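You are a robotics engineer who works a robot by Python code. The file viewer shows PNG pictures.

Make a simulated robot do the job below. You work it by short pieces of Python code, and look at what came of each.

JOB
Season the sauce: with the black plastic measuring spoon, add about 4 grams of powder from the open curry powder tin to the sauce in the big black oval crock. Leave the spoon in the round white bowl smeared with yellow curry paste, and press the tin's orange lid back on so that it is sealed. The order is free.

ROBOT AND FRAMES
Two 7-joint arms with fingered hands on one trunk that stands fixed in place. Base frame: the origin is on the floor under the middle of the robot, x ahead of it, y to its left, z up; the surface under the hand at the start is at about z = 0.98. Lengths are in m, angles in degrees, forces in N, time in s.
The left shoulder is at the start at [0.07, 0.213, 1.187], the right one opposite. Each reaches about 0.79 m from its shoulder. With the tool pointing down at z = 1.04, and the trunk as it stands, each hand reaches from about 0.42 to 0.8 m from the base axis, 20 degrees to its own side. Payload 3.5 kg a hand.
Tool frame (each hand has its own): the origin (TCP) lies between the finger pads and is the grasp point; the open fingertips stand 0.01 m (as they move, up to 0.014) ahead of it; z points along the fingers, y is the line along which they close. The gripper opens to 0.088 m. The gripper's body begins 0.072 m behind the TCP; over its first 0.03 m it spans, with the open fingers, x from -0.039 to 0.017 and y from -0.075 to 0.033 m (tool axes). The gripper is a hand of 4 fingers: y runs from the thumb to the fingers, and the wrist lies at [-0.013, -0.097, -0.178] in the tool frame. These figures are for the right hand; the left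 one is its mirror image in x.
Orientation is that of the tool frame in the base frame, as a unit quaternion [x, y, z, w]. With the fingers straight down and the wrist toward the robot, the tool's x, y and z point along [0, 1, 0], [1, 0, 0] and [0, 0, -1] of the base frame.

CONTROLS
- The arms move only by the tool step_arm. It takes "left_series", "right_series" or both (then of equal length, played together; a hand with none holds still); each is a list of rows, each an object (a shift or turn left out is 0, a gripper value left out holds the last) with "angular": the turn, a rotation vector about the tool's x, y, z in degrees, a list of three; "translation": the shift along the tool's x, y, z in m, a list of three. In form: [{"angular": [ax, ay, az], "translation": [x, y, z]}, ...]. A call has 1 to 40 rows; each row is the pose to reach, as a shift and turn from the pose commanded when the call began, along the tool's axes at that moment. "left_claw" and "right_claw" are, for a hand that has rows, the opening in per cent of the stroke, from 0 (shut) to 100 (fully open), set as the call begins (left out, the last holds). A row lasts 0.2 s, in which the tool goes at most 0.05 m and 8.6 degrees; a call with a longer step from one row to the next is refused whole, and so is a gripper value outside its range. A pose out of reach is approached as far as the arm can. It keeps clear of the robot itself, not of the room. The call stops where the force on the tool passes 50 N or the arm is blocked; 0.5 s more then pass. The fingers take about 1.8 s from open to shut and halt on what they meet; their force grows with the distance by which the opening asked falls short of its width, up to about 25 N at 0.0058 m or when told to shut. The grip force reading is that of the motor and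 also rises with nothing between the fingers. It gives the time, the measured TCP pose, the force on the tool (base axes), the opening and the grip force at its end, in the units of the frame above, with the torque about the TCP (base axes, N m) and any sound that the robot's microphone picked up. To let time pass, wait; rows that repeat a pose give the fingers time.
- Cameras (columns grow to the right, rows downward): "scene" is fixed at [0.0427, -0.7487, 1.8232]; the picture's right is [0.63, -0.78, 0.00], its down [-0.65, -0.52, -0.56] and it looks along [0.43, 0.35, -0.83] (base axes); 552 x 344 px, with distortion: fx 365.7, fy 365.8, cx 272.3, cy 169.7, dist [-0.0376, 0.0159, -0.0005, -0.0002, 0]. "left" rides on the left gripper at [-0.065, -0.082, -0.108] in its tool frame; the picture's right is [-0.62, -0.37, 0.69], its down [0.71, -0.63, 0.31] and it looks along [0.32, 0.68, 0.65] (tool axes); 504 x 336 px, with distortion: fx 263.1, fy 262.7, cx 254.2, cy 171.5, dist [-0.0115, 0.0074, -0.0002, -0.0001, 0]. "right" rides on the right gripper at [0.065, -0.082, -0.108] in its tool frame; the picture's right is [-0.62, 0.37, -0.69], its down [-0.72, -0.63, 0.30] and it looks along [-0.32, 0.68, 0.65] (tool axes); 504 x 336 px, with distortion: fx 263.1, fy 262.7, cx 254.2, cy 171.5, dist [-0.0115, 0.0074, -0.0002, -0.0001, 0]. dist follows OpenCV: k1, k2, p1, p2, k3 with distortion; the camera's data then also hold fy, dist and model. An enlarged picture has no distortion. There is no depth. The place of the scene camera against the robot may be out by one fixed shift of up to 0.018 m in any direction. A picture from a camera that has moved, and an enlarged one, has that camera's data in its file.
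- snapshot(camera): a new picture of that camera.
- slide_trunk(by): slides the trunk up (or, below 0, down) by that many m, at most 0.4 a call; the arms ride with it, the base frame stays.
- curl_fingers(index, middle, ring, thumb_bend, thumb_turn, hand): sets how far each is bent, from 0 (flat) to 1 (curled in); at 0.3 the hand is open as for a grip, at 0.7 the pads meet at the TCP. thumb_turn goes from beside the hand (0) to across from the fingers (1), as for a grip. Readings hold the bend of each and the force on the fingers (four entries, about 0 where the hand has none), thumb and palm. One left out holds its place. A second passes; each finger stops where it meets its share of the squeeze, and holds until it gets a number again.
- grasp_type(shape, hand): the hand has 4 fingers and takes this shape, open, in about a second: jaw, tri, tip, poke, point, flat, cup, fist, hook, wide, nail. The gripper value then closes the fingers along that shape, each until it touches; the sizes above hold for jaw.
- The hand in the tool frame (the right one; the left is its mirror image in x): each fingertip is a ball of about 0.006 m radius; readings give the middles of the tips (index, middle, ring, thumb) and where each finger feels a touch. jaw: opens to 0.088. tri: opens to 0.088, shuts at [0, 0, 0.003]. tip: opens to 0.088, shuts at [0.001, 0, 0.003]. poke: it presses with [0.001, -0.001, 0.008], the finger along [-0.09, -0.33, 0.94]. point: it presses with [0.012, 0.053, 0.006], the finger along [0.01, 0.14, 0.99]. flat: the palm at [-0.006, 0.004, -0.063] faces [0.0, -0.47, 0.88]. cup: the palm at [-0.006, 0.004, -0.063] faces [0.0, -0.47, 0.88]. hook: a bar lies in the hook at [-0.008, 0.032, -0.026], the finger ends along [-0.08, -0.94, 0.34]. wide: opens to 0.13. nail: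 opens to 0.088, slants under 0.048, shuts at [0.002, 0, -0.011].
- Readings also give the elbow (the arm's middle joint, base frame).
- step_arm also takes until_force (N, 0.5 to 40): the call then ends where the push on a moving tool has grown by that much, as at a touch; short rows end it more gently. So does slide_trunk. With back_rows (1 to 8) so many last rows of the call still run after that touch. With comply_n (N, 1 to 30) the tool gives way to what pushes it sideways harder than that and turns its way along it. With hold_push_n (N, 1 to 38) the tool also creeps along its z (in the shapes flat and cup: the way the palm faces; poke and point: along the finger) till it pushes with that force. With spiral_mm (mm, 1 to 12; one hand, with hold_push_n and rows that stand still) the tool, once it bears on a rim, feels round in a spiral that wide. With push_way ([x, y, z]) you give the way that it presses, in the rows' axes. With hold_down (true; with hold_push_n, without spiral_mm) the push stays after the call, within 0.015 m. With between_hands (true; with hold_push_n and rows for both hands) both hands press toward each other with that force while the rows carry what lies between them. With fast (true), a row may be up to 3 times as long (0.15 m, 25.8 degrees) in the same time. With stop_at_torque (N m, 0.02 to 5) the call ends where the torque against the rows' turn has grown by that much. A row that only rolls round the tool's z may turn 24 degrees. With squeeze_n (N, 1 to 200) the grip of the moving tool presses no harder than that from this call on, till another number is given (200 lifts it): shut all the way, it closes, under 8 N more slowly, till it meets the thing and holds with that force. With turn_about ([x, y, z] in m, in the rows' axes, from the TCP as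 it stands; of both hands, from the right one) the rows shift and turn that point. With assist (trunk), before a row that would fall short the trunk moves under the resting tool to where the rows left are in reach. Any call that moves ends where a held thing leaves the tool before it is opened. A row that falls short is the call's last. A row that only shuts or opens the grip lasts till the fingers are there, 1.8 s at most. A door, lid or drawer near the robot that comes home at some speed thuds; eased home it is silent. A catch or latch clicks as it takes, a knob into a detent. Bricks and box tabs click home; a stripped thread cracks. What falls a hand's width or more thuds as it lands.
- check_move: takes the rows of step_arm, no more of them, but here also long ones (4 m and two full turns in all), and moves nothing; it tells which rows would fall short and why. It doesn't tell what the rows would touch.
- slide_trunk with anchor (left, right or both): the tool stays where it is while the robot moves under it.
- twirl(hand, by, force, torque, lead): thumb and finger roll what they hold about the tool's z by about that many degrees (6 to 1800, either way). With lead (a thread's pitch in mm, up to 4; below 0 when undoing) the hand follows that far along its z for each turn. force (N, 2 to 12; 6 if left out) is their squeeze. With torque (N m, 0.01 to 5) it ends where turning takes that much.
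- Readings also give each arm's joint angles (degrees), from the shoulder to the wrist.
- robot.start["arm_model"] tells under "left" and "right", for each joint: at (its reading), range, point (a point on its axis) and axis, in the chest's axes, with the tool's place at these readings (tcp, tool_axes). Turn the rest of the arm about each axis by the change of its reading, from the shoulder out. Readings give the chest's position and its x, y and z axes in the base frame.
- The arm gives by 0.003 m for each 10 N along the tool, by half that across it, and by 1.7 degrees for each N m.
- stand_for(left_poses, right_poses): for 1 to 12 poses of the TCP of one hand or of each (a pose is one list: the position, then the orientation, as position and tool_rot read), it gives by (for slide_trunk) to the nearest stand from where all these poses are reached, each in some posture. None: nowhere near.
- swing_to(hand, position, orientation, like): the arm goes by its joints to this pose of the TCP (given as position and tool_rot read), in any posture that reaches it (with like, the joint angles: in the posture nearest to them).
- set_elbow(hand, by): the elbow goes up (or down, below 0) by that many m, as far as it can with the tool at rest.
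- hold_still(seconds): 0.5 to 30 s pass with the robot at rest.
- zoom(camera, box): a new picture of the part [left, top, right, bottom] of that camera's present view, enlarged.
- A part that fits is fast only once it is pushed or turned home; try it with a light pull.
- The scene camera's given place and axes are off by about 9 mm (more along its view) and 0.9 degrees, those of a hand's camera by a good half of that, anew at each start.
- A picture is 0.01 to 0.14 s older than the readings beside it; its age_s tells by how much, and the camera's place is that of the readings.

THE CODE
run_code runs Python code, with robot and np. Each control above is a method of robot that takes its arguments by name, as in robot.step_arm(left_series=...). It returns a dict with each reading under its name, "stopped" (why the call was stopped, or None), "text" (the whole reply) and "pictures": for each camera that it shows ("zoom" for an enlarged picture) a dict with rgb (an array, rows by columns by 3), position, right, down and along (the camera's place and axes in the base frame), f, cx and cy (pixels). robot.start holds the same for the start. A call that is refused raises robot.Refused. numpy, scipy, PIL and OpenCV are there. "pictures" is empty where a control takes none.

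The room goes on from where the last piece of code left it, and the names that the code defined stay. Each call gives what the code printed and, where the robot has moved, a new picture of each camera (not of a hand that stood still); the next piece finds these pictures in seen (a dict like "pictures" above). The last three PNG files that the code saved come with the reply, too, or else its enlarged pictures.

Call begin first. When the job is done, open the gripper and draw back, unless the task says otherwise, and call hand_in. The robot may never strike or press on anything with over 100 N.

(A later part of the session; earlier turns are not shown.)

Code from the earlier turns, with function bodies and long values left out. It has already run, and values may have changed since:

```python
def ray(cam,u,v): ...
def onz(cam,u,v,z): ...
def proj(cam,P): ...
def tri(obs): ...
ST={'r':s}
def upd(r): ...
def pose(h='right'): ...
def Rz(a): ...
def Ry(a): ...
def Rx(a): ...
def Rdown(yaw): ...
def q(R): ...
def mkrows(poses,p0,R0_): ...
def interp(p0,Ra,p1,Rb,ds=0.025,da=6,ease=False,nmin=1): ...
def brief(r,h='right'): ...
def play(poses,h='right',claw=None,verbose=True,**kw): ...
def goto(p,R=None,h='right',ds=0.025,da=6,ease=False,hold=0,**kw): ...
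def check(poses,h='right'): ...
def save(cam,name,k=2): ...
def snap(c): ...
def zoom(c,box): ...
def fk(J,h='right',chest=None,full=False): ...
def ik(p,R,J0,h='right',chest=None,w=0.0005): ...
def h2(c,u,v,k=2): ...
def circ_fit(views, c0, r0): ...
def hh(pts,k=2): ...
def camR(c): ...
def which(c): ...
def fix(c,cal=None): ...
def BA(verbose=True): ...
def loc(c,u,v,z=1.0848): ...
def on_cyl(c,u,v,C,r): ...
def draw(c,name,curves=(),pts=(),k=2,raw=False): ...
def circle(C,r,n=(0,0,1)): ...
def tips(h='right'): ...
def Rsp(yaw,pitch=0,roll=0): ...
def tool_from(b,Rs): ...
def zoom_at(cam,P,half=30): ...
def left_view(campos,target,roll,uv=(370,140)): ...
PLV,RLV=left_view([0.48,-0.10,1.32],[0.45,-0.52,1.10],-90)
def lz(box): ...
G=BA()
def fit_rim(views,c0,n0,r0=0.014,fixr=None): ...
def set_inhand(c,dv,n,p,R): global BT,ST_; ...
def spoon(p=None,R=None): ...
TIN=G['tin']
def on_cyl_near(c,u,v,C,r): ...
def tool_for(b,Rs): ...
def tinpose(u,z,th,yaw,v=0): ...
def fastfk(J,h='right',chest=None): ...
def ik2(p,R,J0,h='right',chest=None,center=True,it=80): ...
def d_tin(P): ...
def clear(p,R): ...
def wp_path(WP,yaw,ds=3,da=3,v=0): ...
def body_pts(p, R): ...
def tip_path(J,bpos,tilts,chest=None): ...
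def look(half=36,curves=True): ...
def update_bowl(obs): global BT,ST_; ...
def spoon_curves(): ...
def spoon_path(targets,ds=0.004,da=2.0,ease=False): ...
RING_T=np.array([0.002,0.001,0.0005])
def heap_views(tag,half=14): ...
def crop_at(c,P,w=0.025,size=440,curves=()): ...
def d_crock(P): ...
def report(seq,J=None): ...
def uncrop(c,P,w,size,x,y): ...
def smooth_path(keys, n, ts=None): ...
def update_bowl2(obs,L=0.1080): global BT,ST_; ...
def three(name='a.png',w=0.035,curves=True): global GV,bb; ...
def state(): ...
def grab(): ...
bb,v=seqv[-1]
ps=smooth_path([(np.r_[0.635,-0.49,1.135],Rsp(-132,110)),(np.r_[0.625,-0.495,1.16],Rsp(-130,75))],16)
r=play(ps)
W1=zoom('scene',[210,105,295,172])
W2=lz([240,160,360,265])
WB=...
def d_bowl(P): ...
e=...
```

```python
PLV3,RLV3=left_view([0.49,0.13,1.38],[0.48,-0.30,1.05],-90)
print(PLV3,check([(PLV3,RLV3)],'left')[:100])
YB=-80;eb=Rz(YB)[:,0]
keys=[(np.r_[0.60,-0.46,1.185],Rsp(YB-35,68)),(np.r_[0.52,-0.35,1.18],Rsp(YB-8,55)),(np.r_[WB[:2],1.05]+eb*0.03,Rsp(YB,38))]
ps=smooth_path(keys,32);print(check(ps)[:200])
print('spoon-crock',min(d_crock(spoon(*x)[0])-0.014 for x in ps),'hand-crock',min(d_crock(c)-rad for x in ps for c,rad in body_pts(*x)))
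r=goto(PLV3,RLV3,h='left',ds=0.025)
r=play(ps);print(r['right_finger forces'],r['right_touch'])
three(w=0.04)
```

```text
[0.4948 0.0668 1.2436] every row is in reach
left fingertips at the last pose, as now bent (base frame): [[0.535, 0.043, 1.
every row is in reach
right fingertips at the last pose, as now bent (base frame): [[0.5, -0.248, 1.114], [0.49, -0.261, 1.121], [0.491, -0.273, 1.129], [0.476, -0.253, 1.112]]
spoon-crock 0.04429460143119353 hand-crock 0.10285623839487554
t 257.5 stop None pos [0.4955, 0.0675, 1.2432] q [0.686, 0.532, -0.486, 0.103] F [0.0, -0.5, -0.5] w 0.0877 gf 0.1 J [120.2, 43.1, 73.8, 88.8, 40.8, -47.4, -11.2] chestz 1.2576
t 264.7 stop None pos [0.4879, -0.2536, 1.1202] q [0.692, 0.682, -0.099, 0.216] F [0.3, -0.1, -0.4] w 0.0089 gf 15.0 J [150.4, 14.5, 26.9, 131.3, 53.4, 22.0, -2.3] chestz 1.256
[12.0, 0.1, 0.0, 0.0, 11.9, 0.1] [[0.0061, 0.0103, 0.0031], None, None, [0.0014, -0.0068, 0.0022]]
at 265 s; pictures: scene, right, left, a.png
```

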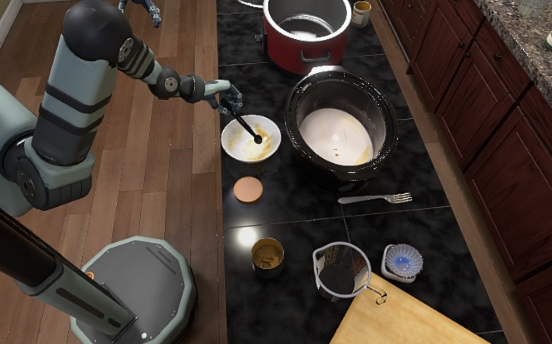

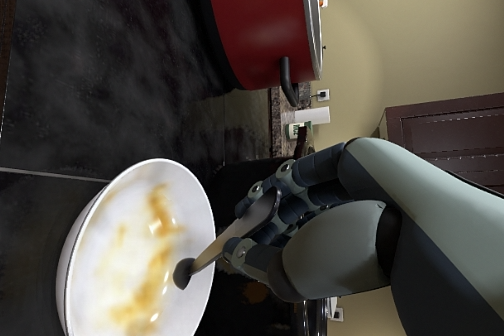

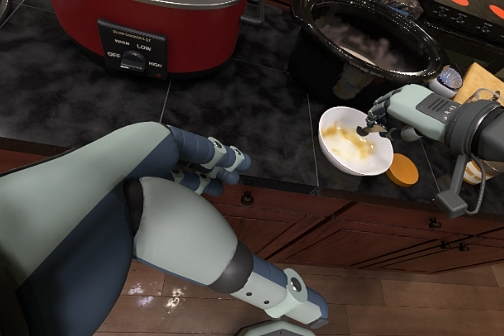

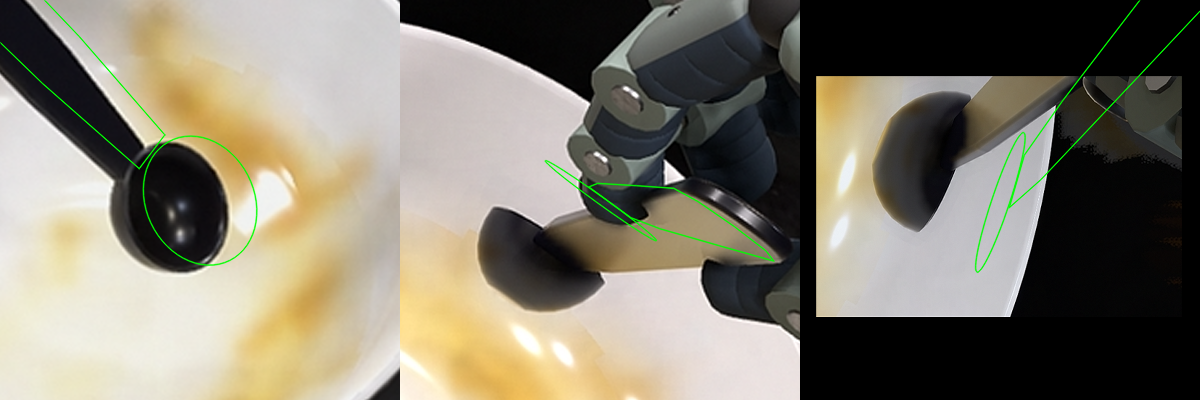

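```python
update_bowl2([uncrop(GV['scene'],bb,0.04,400,179,203),uncrop(GV['left'],bb,0.04,400,152,243),uncrop(GV['right'],bb,0.04,400,146,162)])
b,Rs=spoon();p,R=pose();th=np.degrees(np.arcsin(-Rs[2,0]));print(b,th)
eb=Rs[:,0].copy();eb[2]=0;eb/=np.linalg.norm(eb)
bT=np.r_[WB[:2],1.004]+eb*0.033
Lp=0.108
def tcp_at(th): return bT-eb*Lp*np.cos(np.radians(th))+np.array([0,0,Lp*np.sin(np.radians(th))])-R@RING_T
ft=np.array(ST['r']['right_fingertips'])
for t in (th,35,28,25,23,21): print(t,tcp_at(t),[round(d_bowl(tcp_at(t)+R@f)-0.0065,4) for f in ft[[0,3]]])
ps=interp(p,R,tcp_at(th),R,ds=0.005,ease=True)+[(tcp_at(t),R) for t in np.linspace(th,29,10)[1:]]
print(len(ps),check(ps)[:150])
r=play(ps+[ps[-1]],until_force=3);print(r['right_finger forces'],r['right_touch'])
save(zoom('scene',[205,95,295,172]),'a.png',2)
save(zoom_at('left',pose()[0]*0.6+bT*0.4,34),'b.png',2)
save(zoom('right',[100,140,340,336]),'c.png',2)
```

```text
bowl in tool [-0.0321  0.0023  0.1031] resid 0.001 len 0.1081 pitch 71.6
[ 0.5047 -0.3272  1.043 ] 44.731468137840515
44.731468137840515 [ 0.4905 -0.264   1.0812] [np.float64(0.047), np.float64(0.0483)]
35 [ 0.4881 -0.2525  1.0671] [np.float64(0.029), np.float64(0.0302)]
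28 [ 0.4867 -0.2457  1.0558] [np.float64(0.0163), np.float64(0.0176)]
25 [ 0.4862 -0.2432  1.0508] [np.float64(0.0113), np.float64(0.0126)]
23 [ 0.4859 -0.2417  1.0473] [np.float64(0.0083), np.float64(0.0097)]
21 [ 0.4856 -0.2404  1.0438] [np.float64(0.0059), np.float64(0.0072)]
22 every row is in reach
right fingertips at the last pose, as now bent (base frame): [[0.5, -0.242, 1.052], [0.49, -0.255, 1.059], [0.491, -0.267, 1.067
t 268.1 stop stopped in row 15 (right hand): the force on the tool changed by as much as was asked; the commanded pose now lies on the row's line, as far along as the tool got pos [0.4888, -0.263, 1.0797] q [0.692, 0.682, -0.098, 0.216] F [0.3, 1.5, 0.6] w 0.009 gf 14.8 J [143.1, 14.7, 24.6, 130.8, 53.1, 29.6, -0.6] chestz 1.2564
[12.2, 0.0, 0.1, 0.0, 12.1, 0.0] [[0.0064, 0.0096, 0.0029], None, None, [0.0034, -0.0072, 0.0021]]
at 268 s; pictures: scene, right, a.png, b.png, c.png
```

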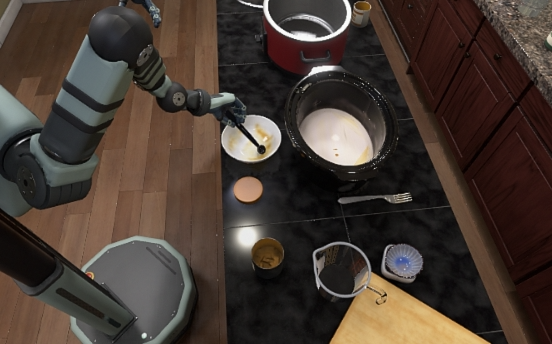

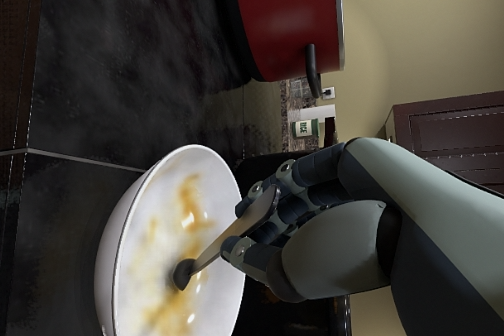

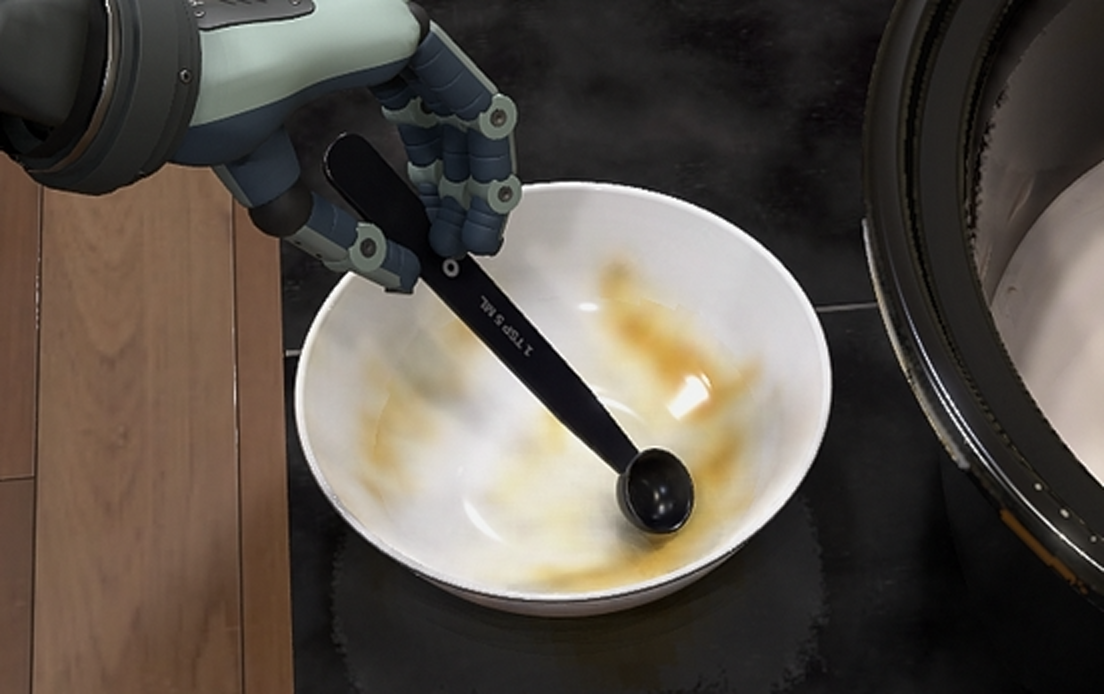

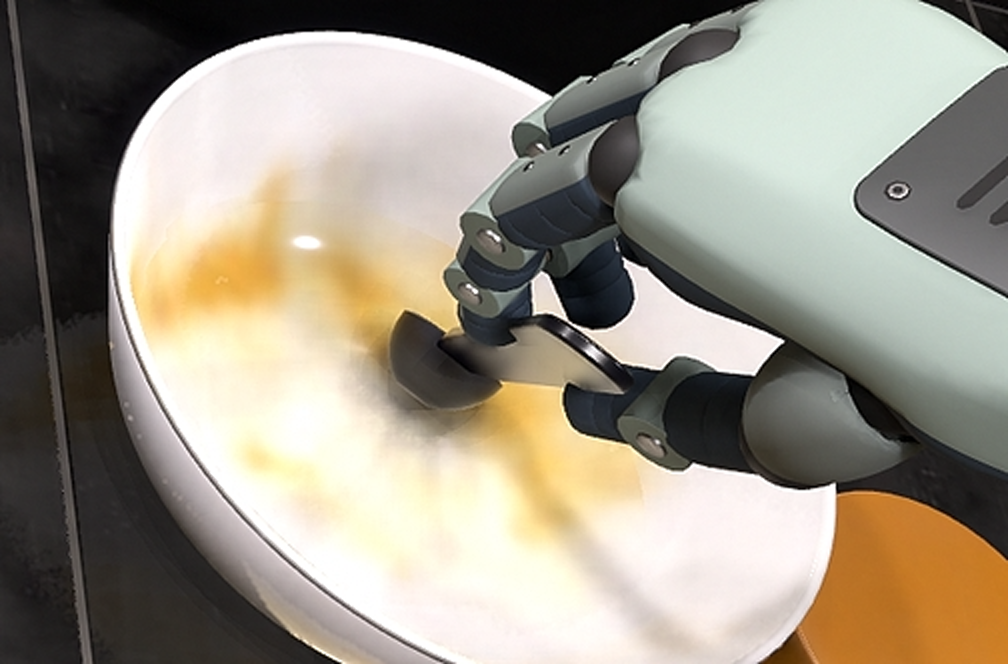

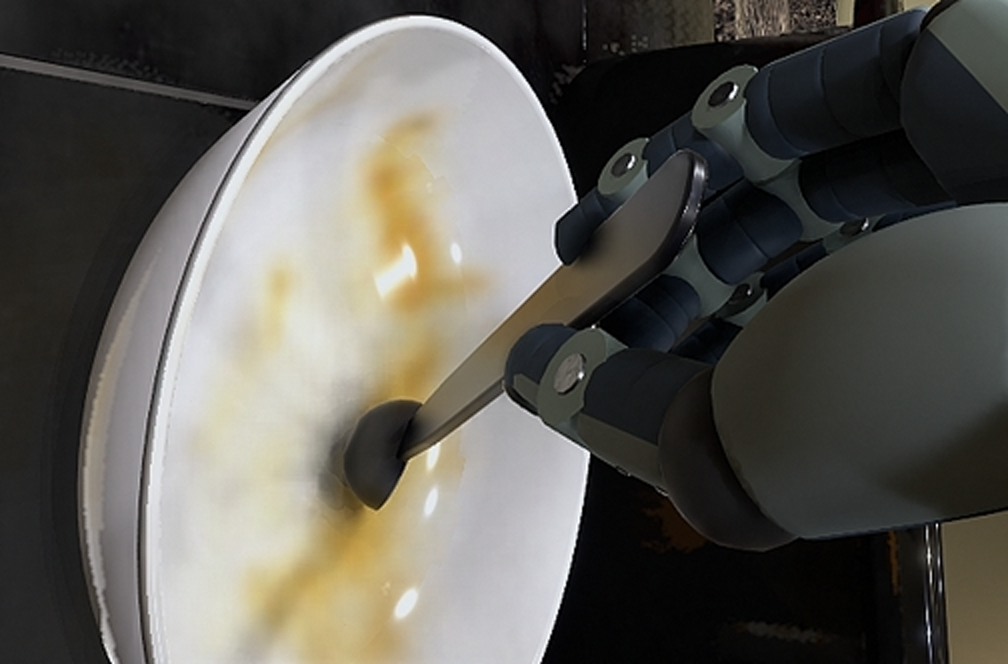

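```python
p,R=pose()
bT=bT-eb*0.001
ps=[(tcp_at(t),R) for t in np.linspace(43,21.5,18)]
r=play(ps+[ps[-1]],until_force=3);print(r['right_finger forces'],r['right_touch'])
save(zoom('scene',[205,95,295,172]),'a.png',2)
save(zoom_at('left',pose()[0]*0.6+bT*0.4,34),'b.png',2)
save(zoom('right',[100,140,340,336]),'c.png',2)
```

```text
t 272.1 stop None pos [0.4859, -0.24, 1.0443] q [0.692, 0.682, -0.099, 0.216] F [0.1, 1.0, 0.2] w 0.0084 gf 15.0 J [135.4, 7.4, 26.0, 129.5, 56.1, 32.7, 9.3] chestz 1.2566
[11.4, 0.0, 0.1, 0.0, 11.5, 0.1] [[0.0058, 0.0102, 0.0036], None, None, [0.0008, -0.0066, 0.0028]]
at 272 s; pictures: scene, right, a.png, b.png, c.png
```

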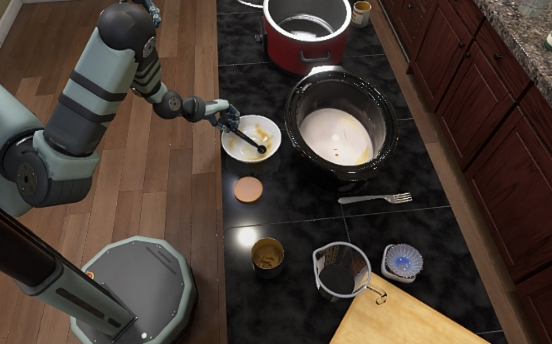

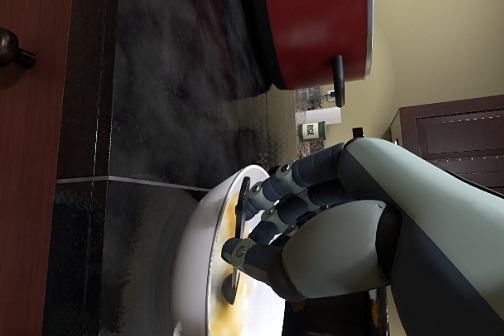

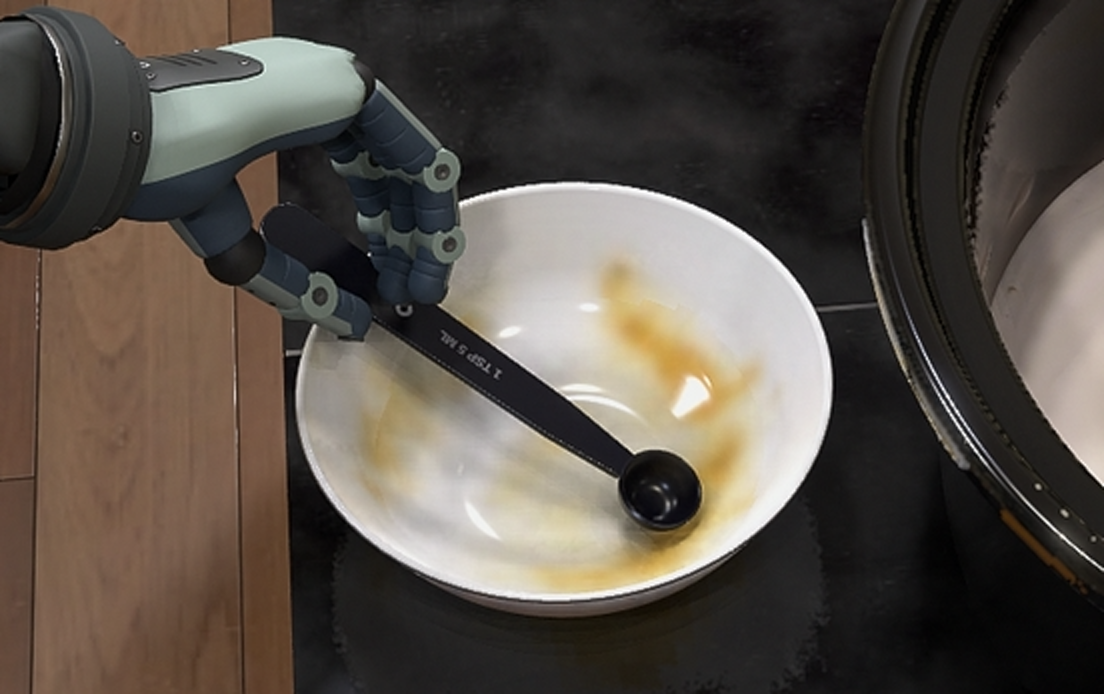

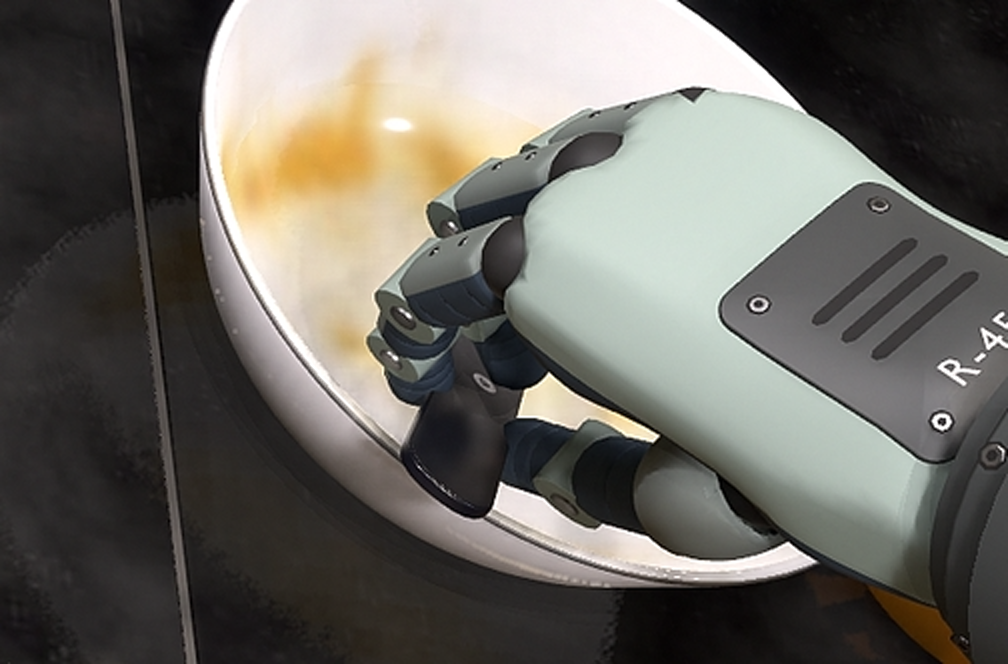

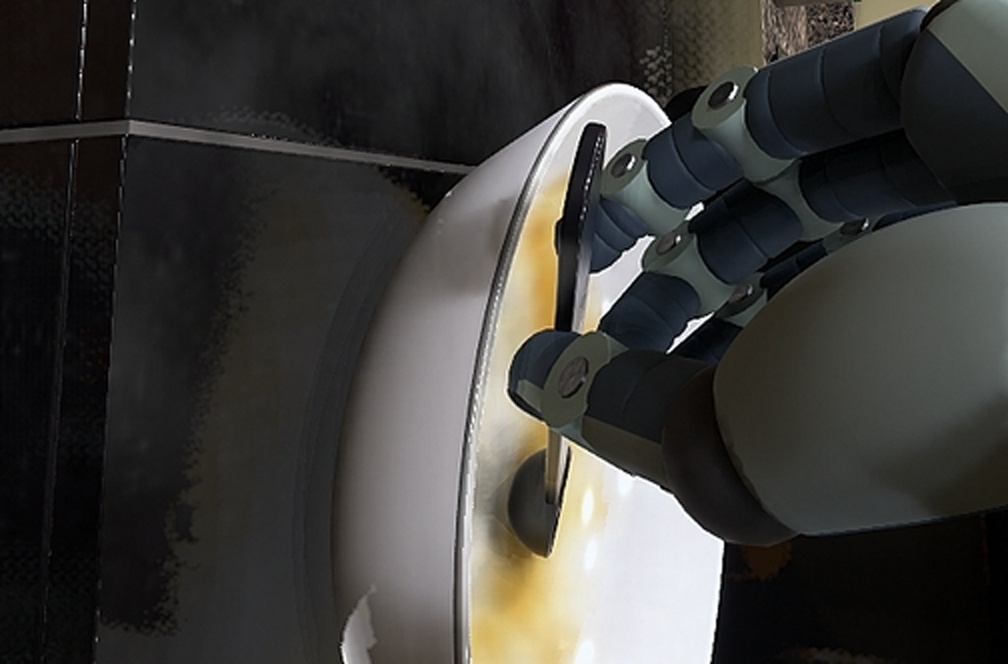

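```python
p,R=pose()
r=goto(p+[0,0,-0.003],R,ds=0.001,until_force=2.5)
p,R=pose()
r=play([(p,R)]*6,claw=32);print(r['right_finger forces'],r['right_fingertips']);print([l for l in r['text'].split('\n') if not l.startswith(('left_','right_','chest','trunk','time'))])
save(zoom('scene',[205,95,295,172]),'b.png',2)
if max(r['right_finger forces'])<0.6:
    r=goto(p+[0,0,0.07],R,ds=0.008,ease=True)
save(zoom('scene',[205,95,295,172]),'a.png',2)
```

```text
t 273.1 stop None pos [0.4873, -0.2416, 1.0425] q [0.692, 0.682, -0.099, 0.216] F [-1.1, 2.0, 0.5] w 0.0084 gf 15.7 J [134.9, 7.4, 25.7, 129.5, 56.1, 33.1, 9.5] chestz 1.2566
t 275.6 stop None pos [0.4877, -0.2421, 1.0422] q [0.691, 0.683, -0.099, 0.216] F [0.4, -0.9, 1.4] w 0.027 gf 0.1 J [134.9, 7.4, 25.7, 129.4, 56.0, 33.1, 9.3] chestz 1.2569
[0.0, 0.1, 0.1, 0.0, 1.3, 0.0] [[0.0054, 0.0201, 0.0038], [-0.0093, 0.0205, 0.0029], [-0.0222, 0.0206, 0.0002], [0.0003, -0.0208, 0.0038]]
["right joints allow a turn about the tool's z of: [210.0, -180.0]"]
at 276 s; pictures: scene, right, b.png, a.png
```

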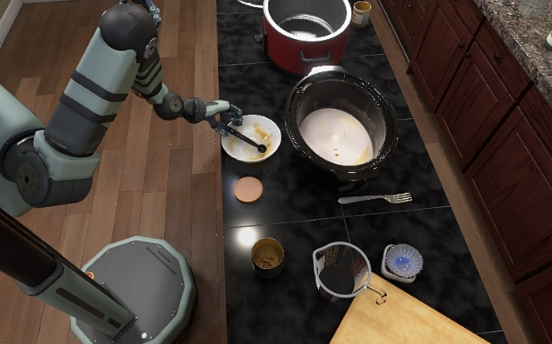

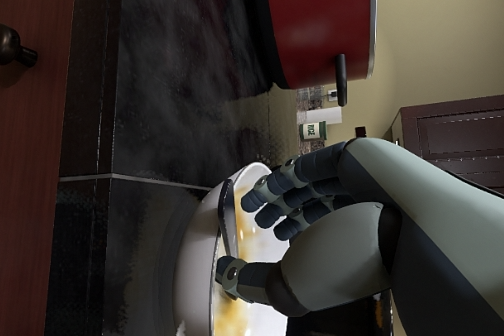

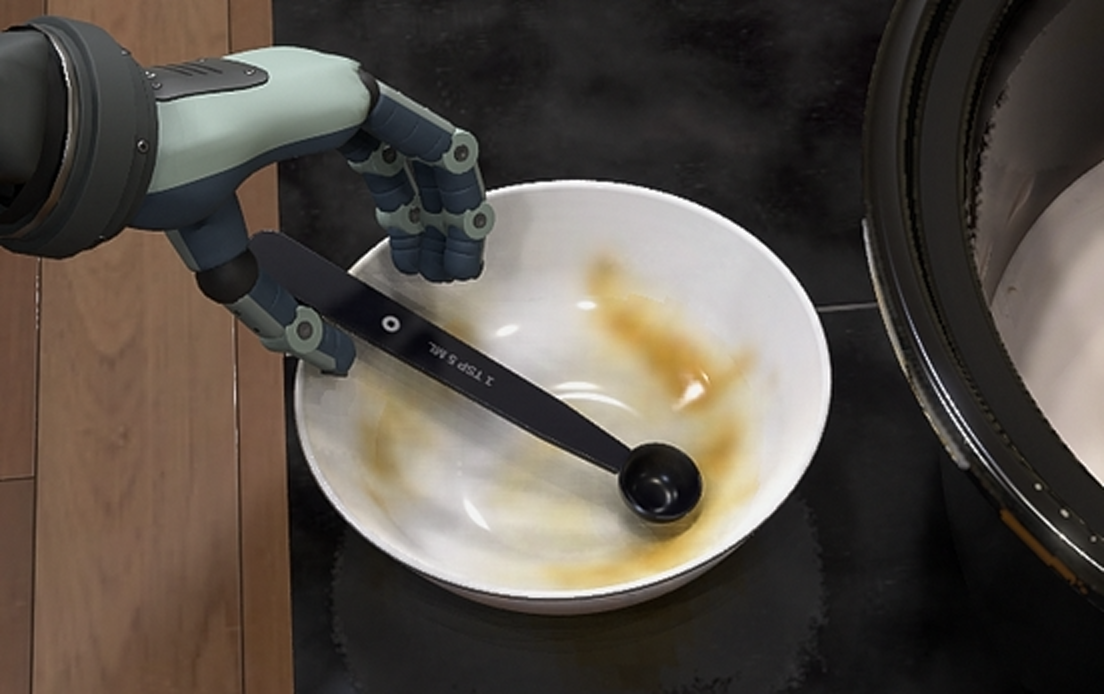

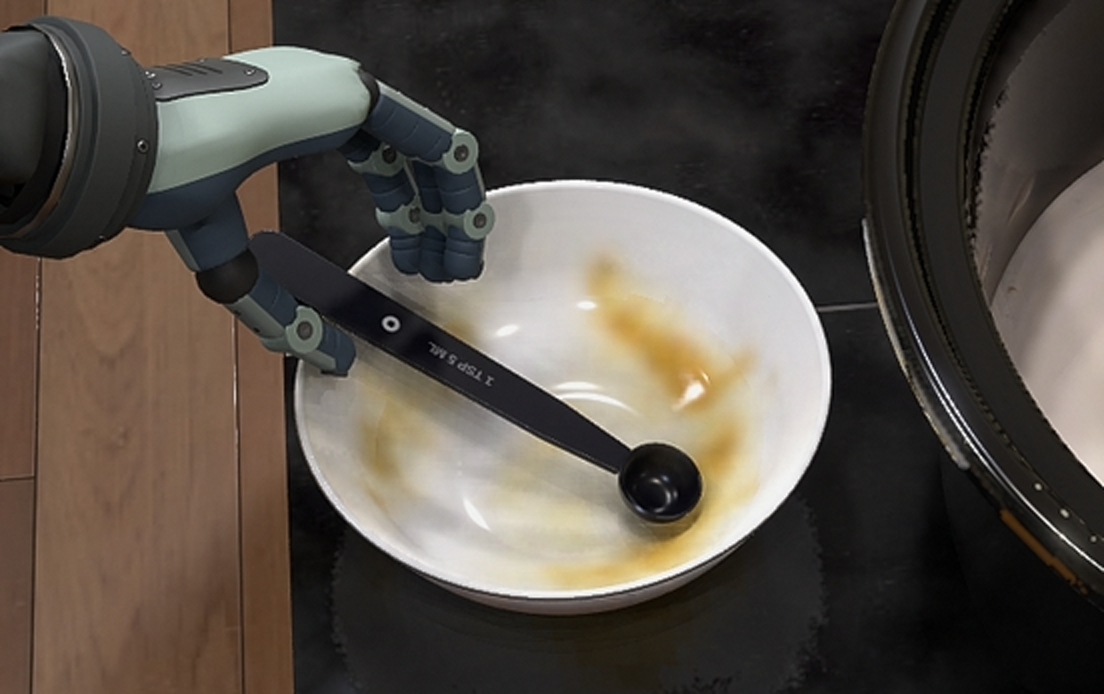

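```python
print(ST['r']['right_touch'])
p,R=pose()
r=goto(p+[0,0,0.02]+eb*0.002,R,ds=0.003);print(r['right_finger forces'])
r=goto(p+[0,0,0.10],R,ds=0.012,ease=True)
save(zoom('scene',[205,95,295,172]),'a.png',2)
save(zoom_at('left',np.r_[WB[:2],1.02],45),'b.png',2)
```

```text
[None, None, None, [0.0047, -0.0251, 0.0013]]
t 277.3 stop None pos [0.4854, -0.2426, 1.0608] q [0.691, 0.683, -0.099, 0.216] F [0.1, 0.2, -0.2] w 0.026 gf 0.1 J [138.9, 9.0, 26.3, 130.5, 55.4, 30.5, 7.0] chestz 1.2569
[0.0, 0.0, 0.1, 0.0, 0.1, 0.0]
t 279.8 stop None pos [0.4883, -0.2423, 1.1422] q [0.691, 0.682, -0.098, 0.216] F [-0.5, 0.6, -0.5] w 0.026 gf 0.2 J [153.3, 14.5, 29.9, 130.5, 55.1, 17.3, -3.0] chestz 1.2566
at 280 s; pictures: scene, right, a.png, b.png
```

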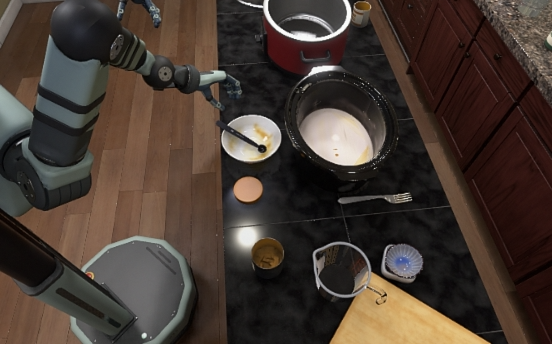

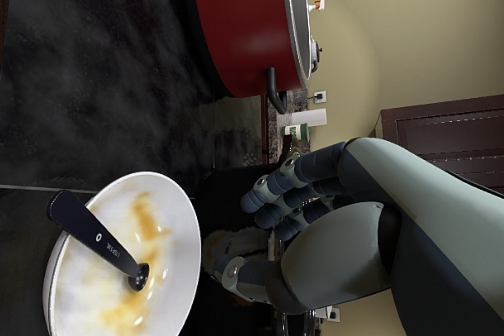

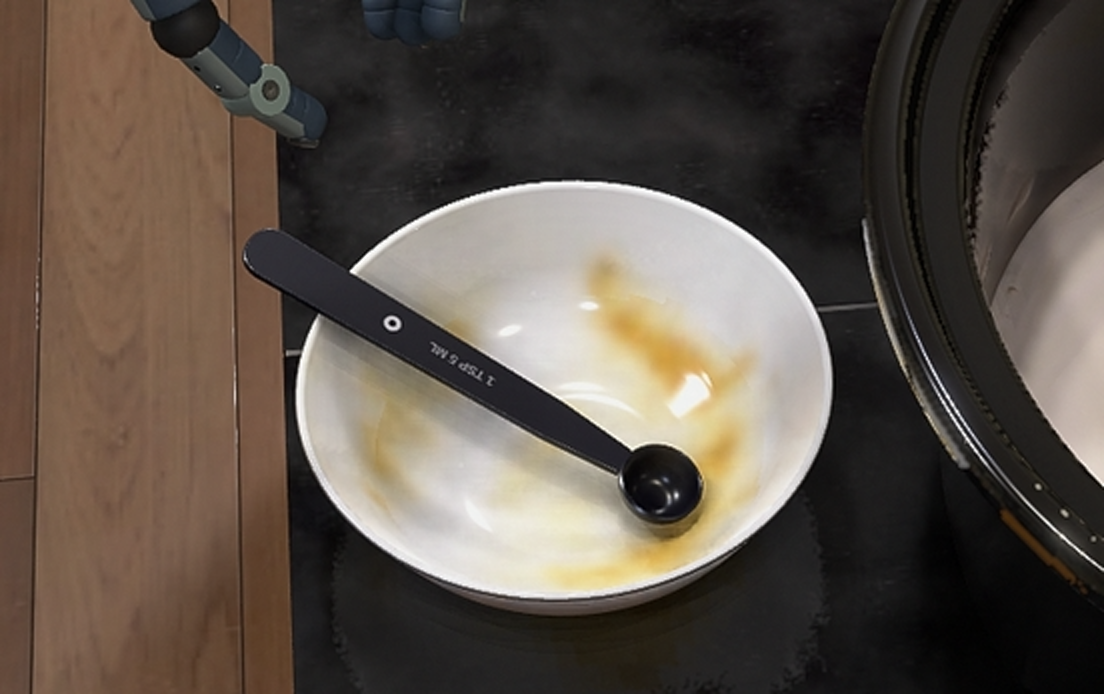

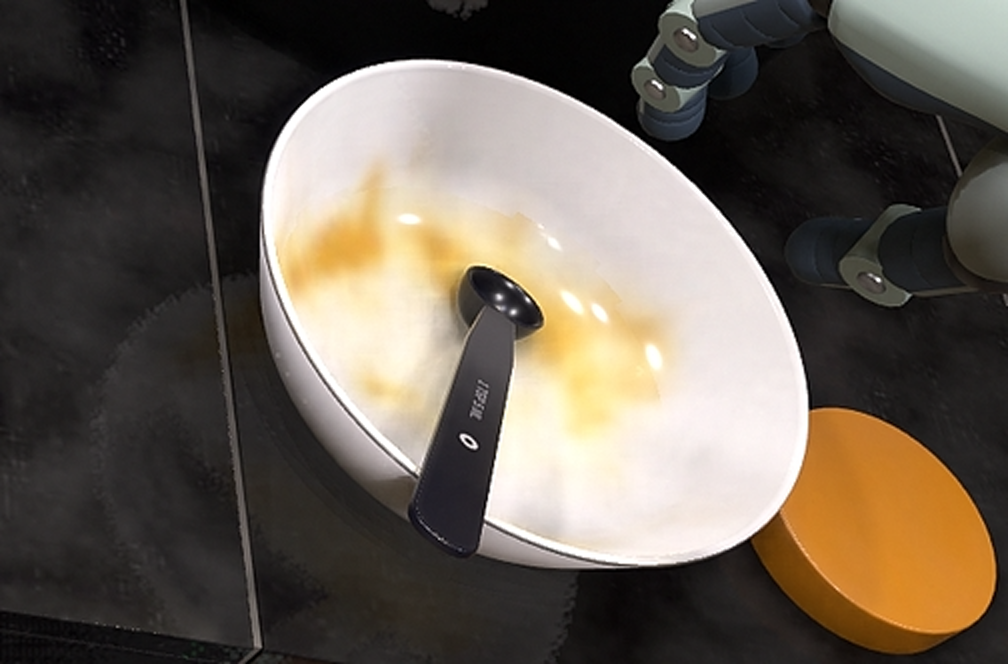

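```python
LID=G['lid'].copy();print(LID)
RL=Rdown(-55)
print(check([(np.r_[LID[:2],1.14],RL),(np.r_[LID[:2],0.994],RL),(np.r_[LID[:2],1.10],RL),(np.r_[TIN[:2],1.10],RL),(np.r_[TIN[:2],1.05],RL)])[:300])
r=goto(np.r_[LID[:2],1.13],RL,ds=0.02,da=5,ease=True)
r=upd(robot.grasp_type(shape='tri',hand='right'))
r=goto(np.r_[LID[:2],1.035],RL,ds=0.012,ease=True,hold=1,claw=100);print(r['right_fingertips'])
r=goto(PLV,RLV,h='left',ds=0.025)
K1r=zoom('right',[80,130,330,336]);draw(K1r,'a.png',[circle(LID,LID[3])])
K1l=zoom_at('left',LID[:3]+[0,0,0.015],45);draw(K1l,'b.png',[circle(LID,LID[3])])
K1s=zoom_at('scene',LID[:3],30);draw(K1s,'c.png',[circle(LID,LID[3])])
```

```text
[ 0.3883 -0.3888  0.9962  0.0381]
every row is in reach
right fingertips at the last pose, as now bent (base frame): [[0.286, -0.569, 1.047], [0.275, -0.577, 1.048], [0.264, -0.586, 1.051], [0.258, -0.538, 1.048]]
t 284.5 stop None pos [0.3901, -0.3884, 1.1302] q [0.953, 0.303, 0.001, 0.001] F [-0.4, 0.0, 0.4] w 0.026 gf 0.0 J [170.2, 37.6, 9.6, 134.8, 64.4, 2.6, 27.0] chestz 1.2567
t 288.2 stop None pos [0.3887, -0.3876, 1.0365] q [0.954, 0.301, 0.0, 0.0] F [0.1, 0.0, -0.3] w 0.0815 gf 0.1 J [150.3, 38.6, 8.9, 135.5, 59.7, 20.1, 36.0] chestz 1.2568
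[[0.0071, 0.0471, 0.0027], [-0.0069, 0.0496, 0.0033], [-0.0207, -0.0059, -0.0462], [0.0002, -0.0501, 0.0012]]
t 290.9 stop None pos [0.4795, -0.1887, 1.1962] q [0.687, 0.47, -0.535, 0.144] F [-0.3, -0.5, 0.0] w 0.0877 gf 0.2 J [103.2, 11.3, 82.3, 79.1, 23.8, -26.2, 2.0] chestz 1.2557
at 292 s; pictures: scene, right, left, a.png, b.png, c.png
```

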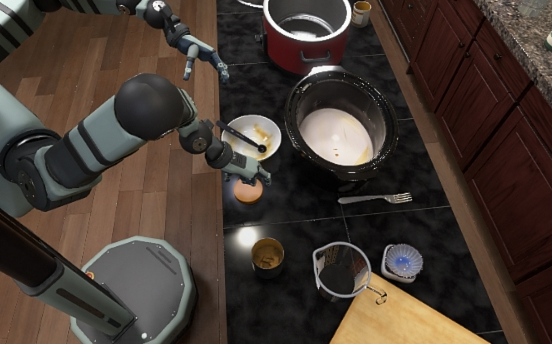

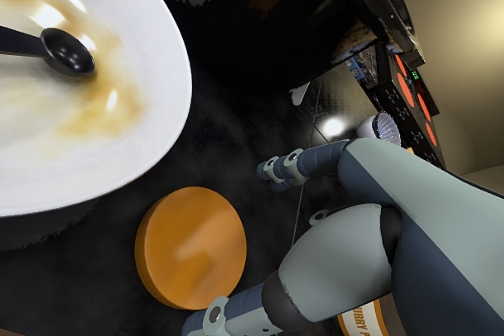

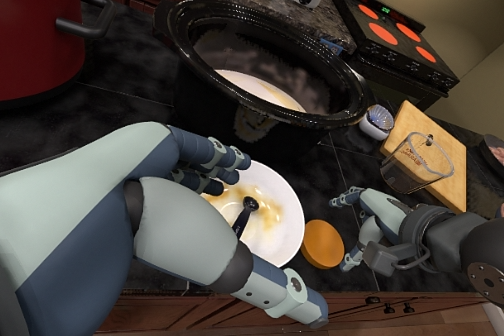

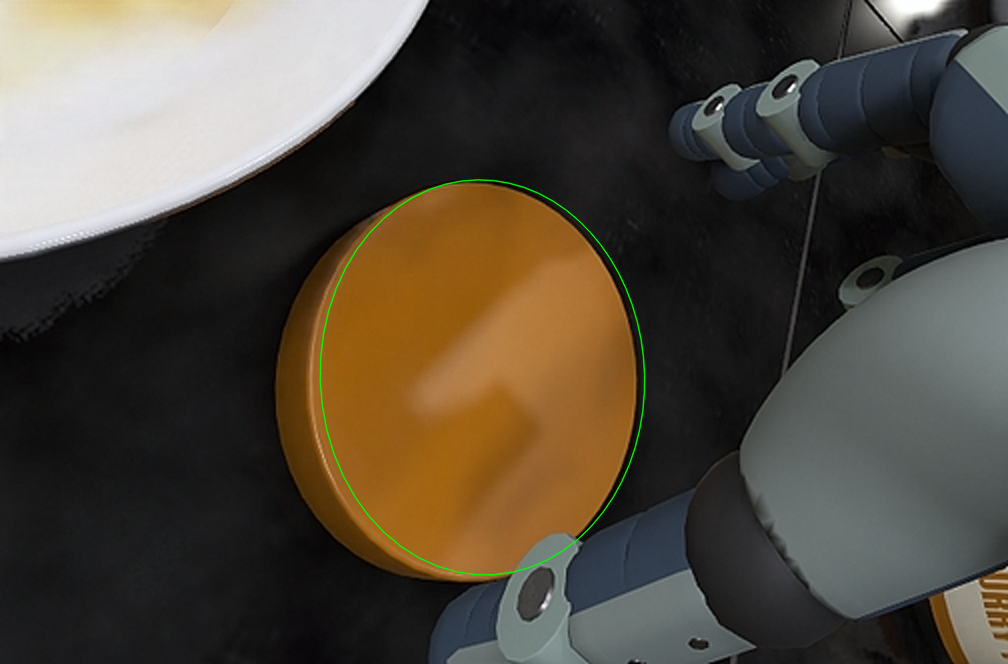

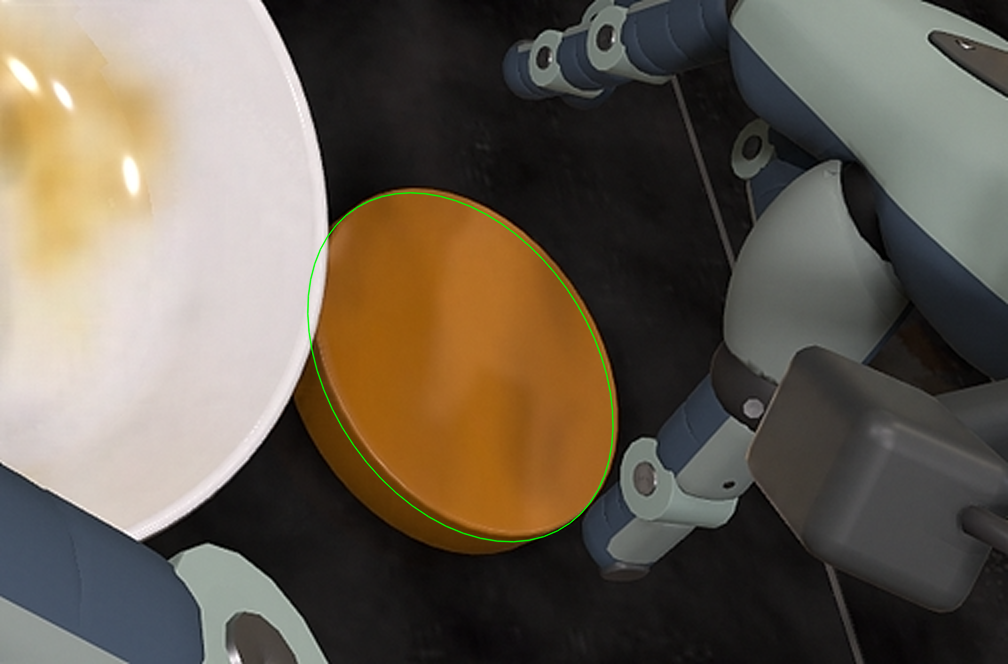

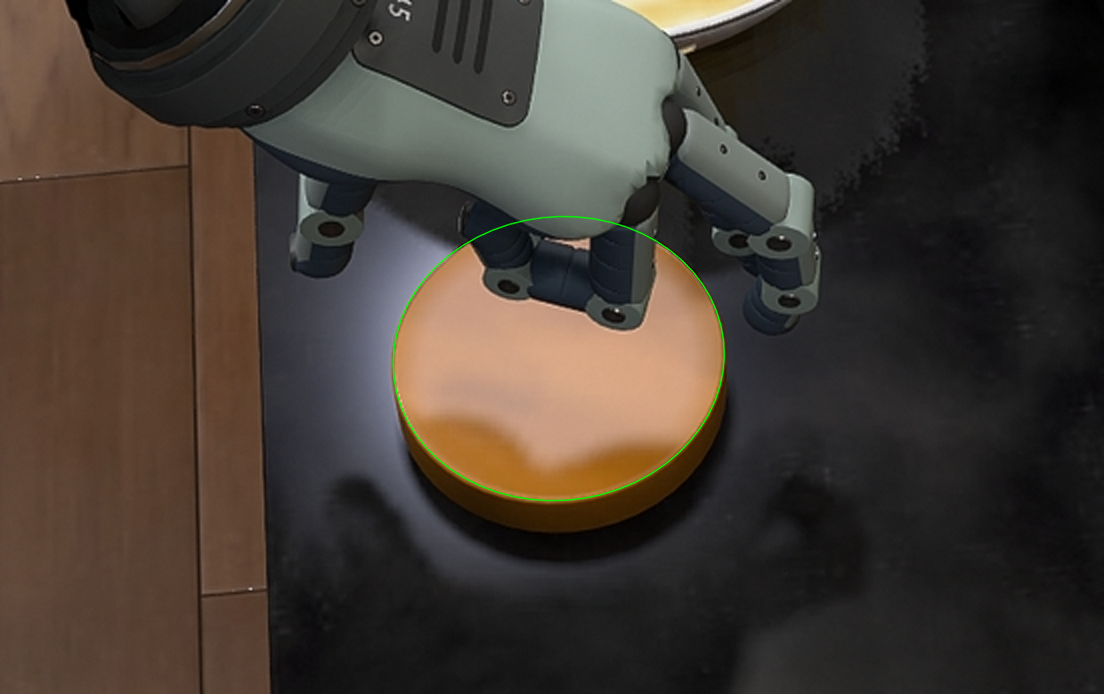

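```python
pl_=np.r_[LID[:2],0]+RL[:,1]*0.0007
r=goto(pl_+[0,0,1.008],RL,ds=0.006,hold=1)
print(r['right_fingertips'])
r=goto(pl_+[0,0,0.987],RL,ds=0.0008,until_force=2.5)
print(r['right_fingertips'],r['right_finger forces'],r['right_touch']);print(np.array(tips()))
K2r=zoom('right',[110,130,360,336]);draw(K2r,'a.png',[circle(LID,LID[3])])
K2l=zoom_at('left',LID[:3]+[0,0,0.005],42);draw(K2l,'b.png',[])
K2s=zoom_at('scene',LID[:3],30);draw(K2s,'c.png',[])
```

```text
t 295.1 stop None pos [0.3876, -0.3892, 1.0088] q [0.954, 0.3, 0.0, 0.0] F [-0.4, 0.9, -0.5] w 0.0815 gf 0.0 J [144.1, 38.4, 8.8, 134.5, 57.9, 24.8, 37.8] chestz 1.256
[[0.0071, 0.0477, 0.0034], [-0.0069, 0.0496, 0.0033], [-0.0207, -0.0059, -0.0462], [0.0002, -0.0501, 0.0012]]
t 300.8 stop stopped in row 26 (right hand): the force on the tool changed by as much as was asked; the commanded pose now lies on the row's line, as far along as the tool got pos [0.3885, -0.3897, 0.9897] q [0.954, 0.301, -0.001, 0.001] F [0.1, -0.8, 0.4] w 0.0815 gf 0.0 J [139.3, 39.0, 9.8, 133.0, 57.6, 27.9, 38.4] chestz 1.256
[[0.0071, 0.0477, 0.0034], [-0.0069, 0.0496, 0.0033], [-0.0207, -0.0059, -0.0462], [0.0002, -0.0501, 0.0012]] [0.0, 0.3, 0.0, 0.0, 0.0, 0.1] [None, [-0.0097, 0.0531, 0.0094], None, None]
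[[ 0.4217 -0.4247  0.9863]
 [ 0.4113 -0.4343  0.9865]
 [ 0.3682 -0.3966  1.0359]
 [ 0.3599 -0.3486  0.9884]]
at 302 s; pictures: scene, right, a.png, b.png, c.png
```

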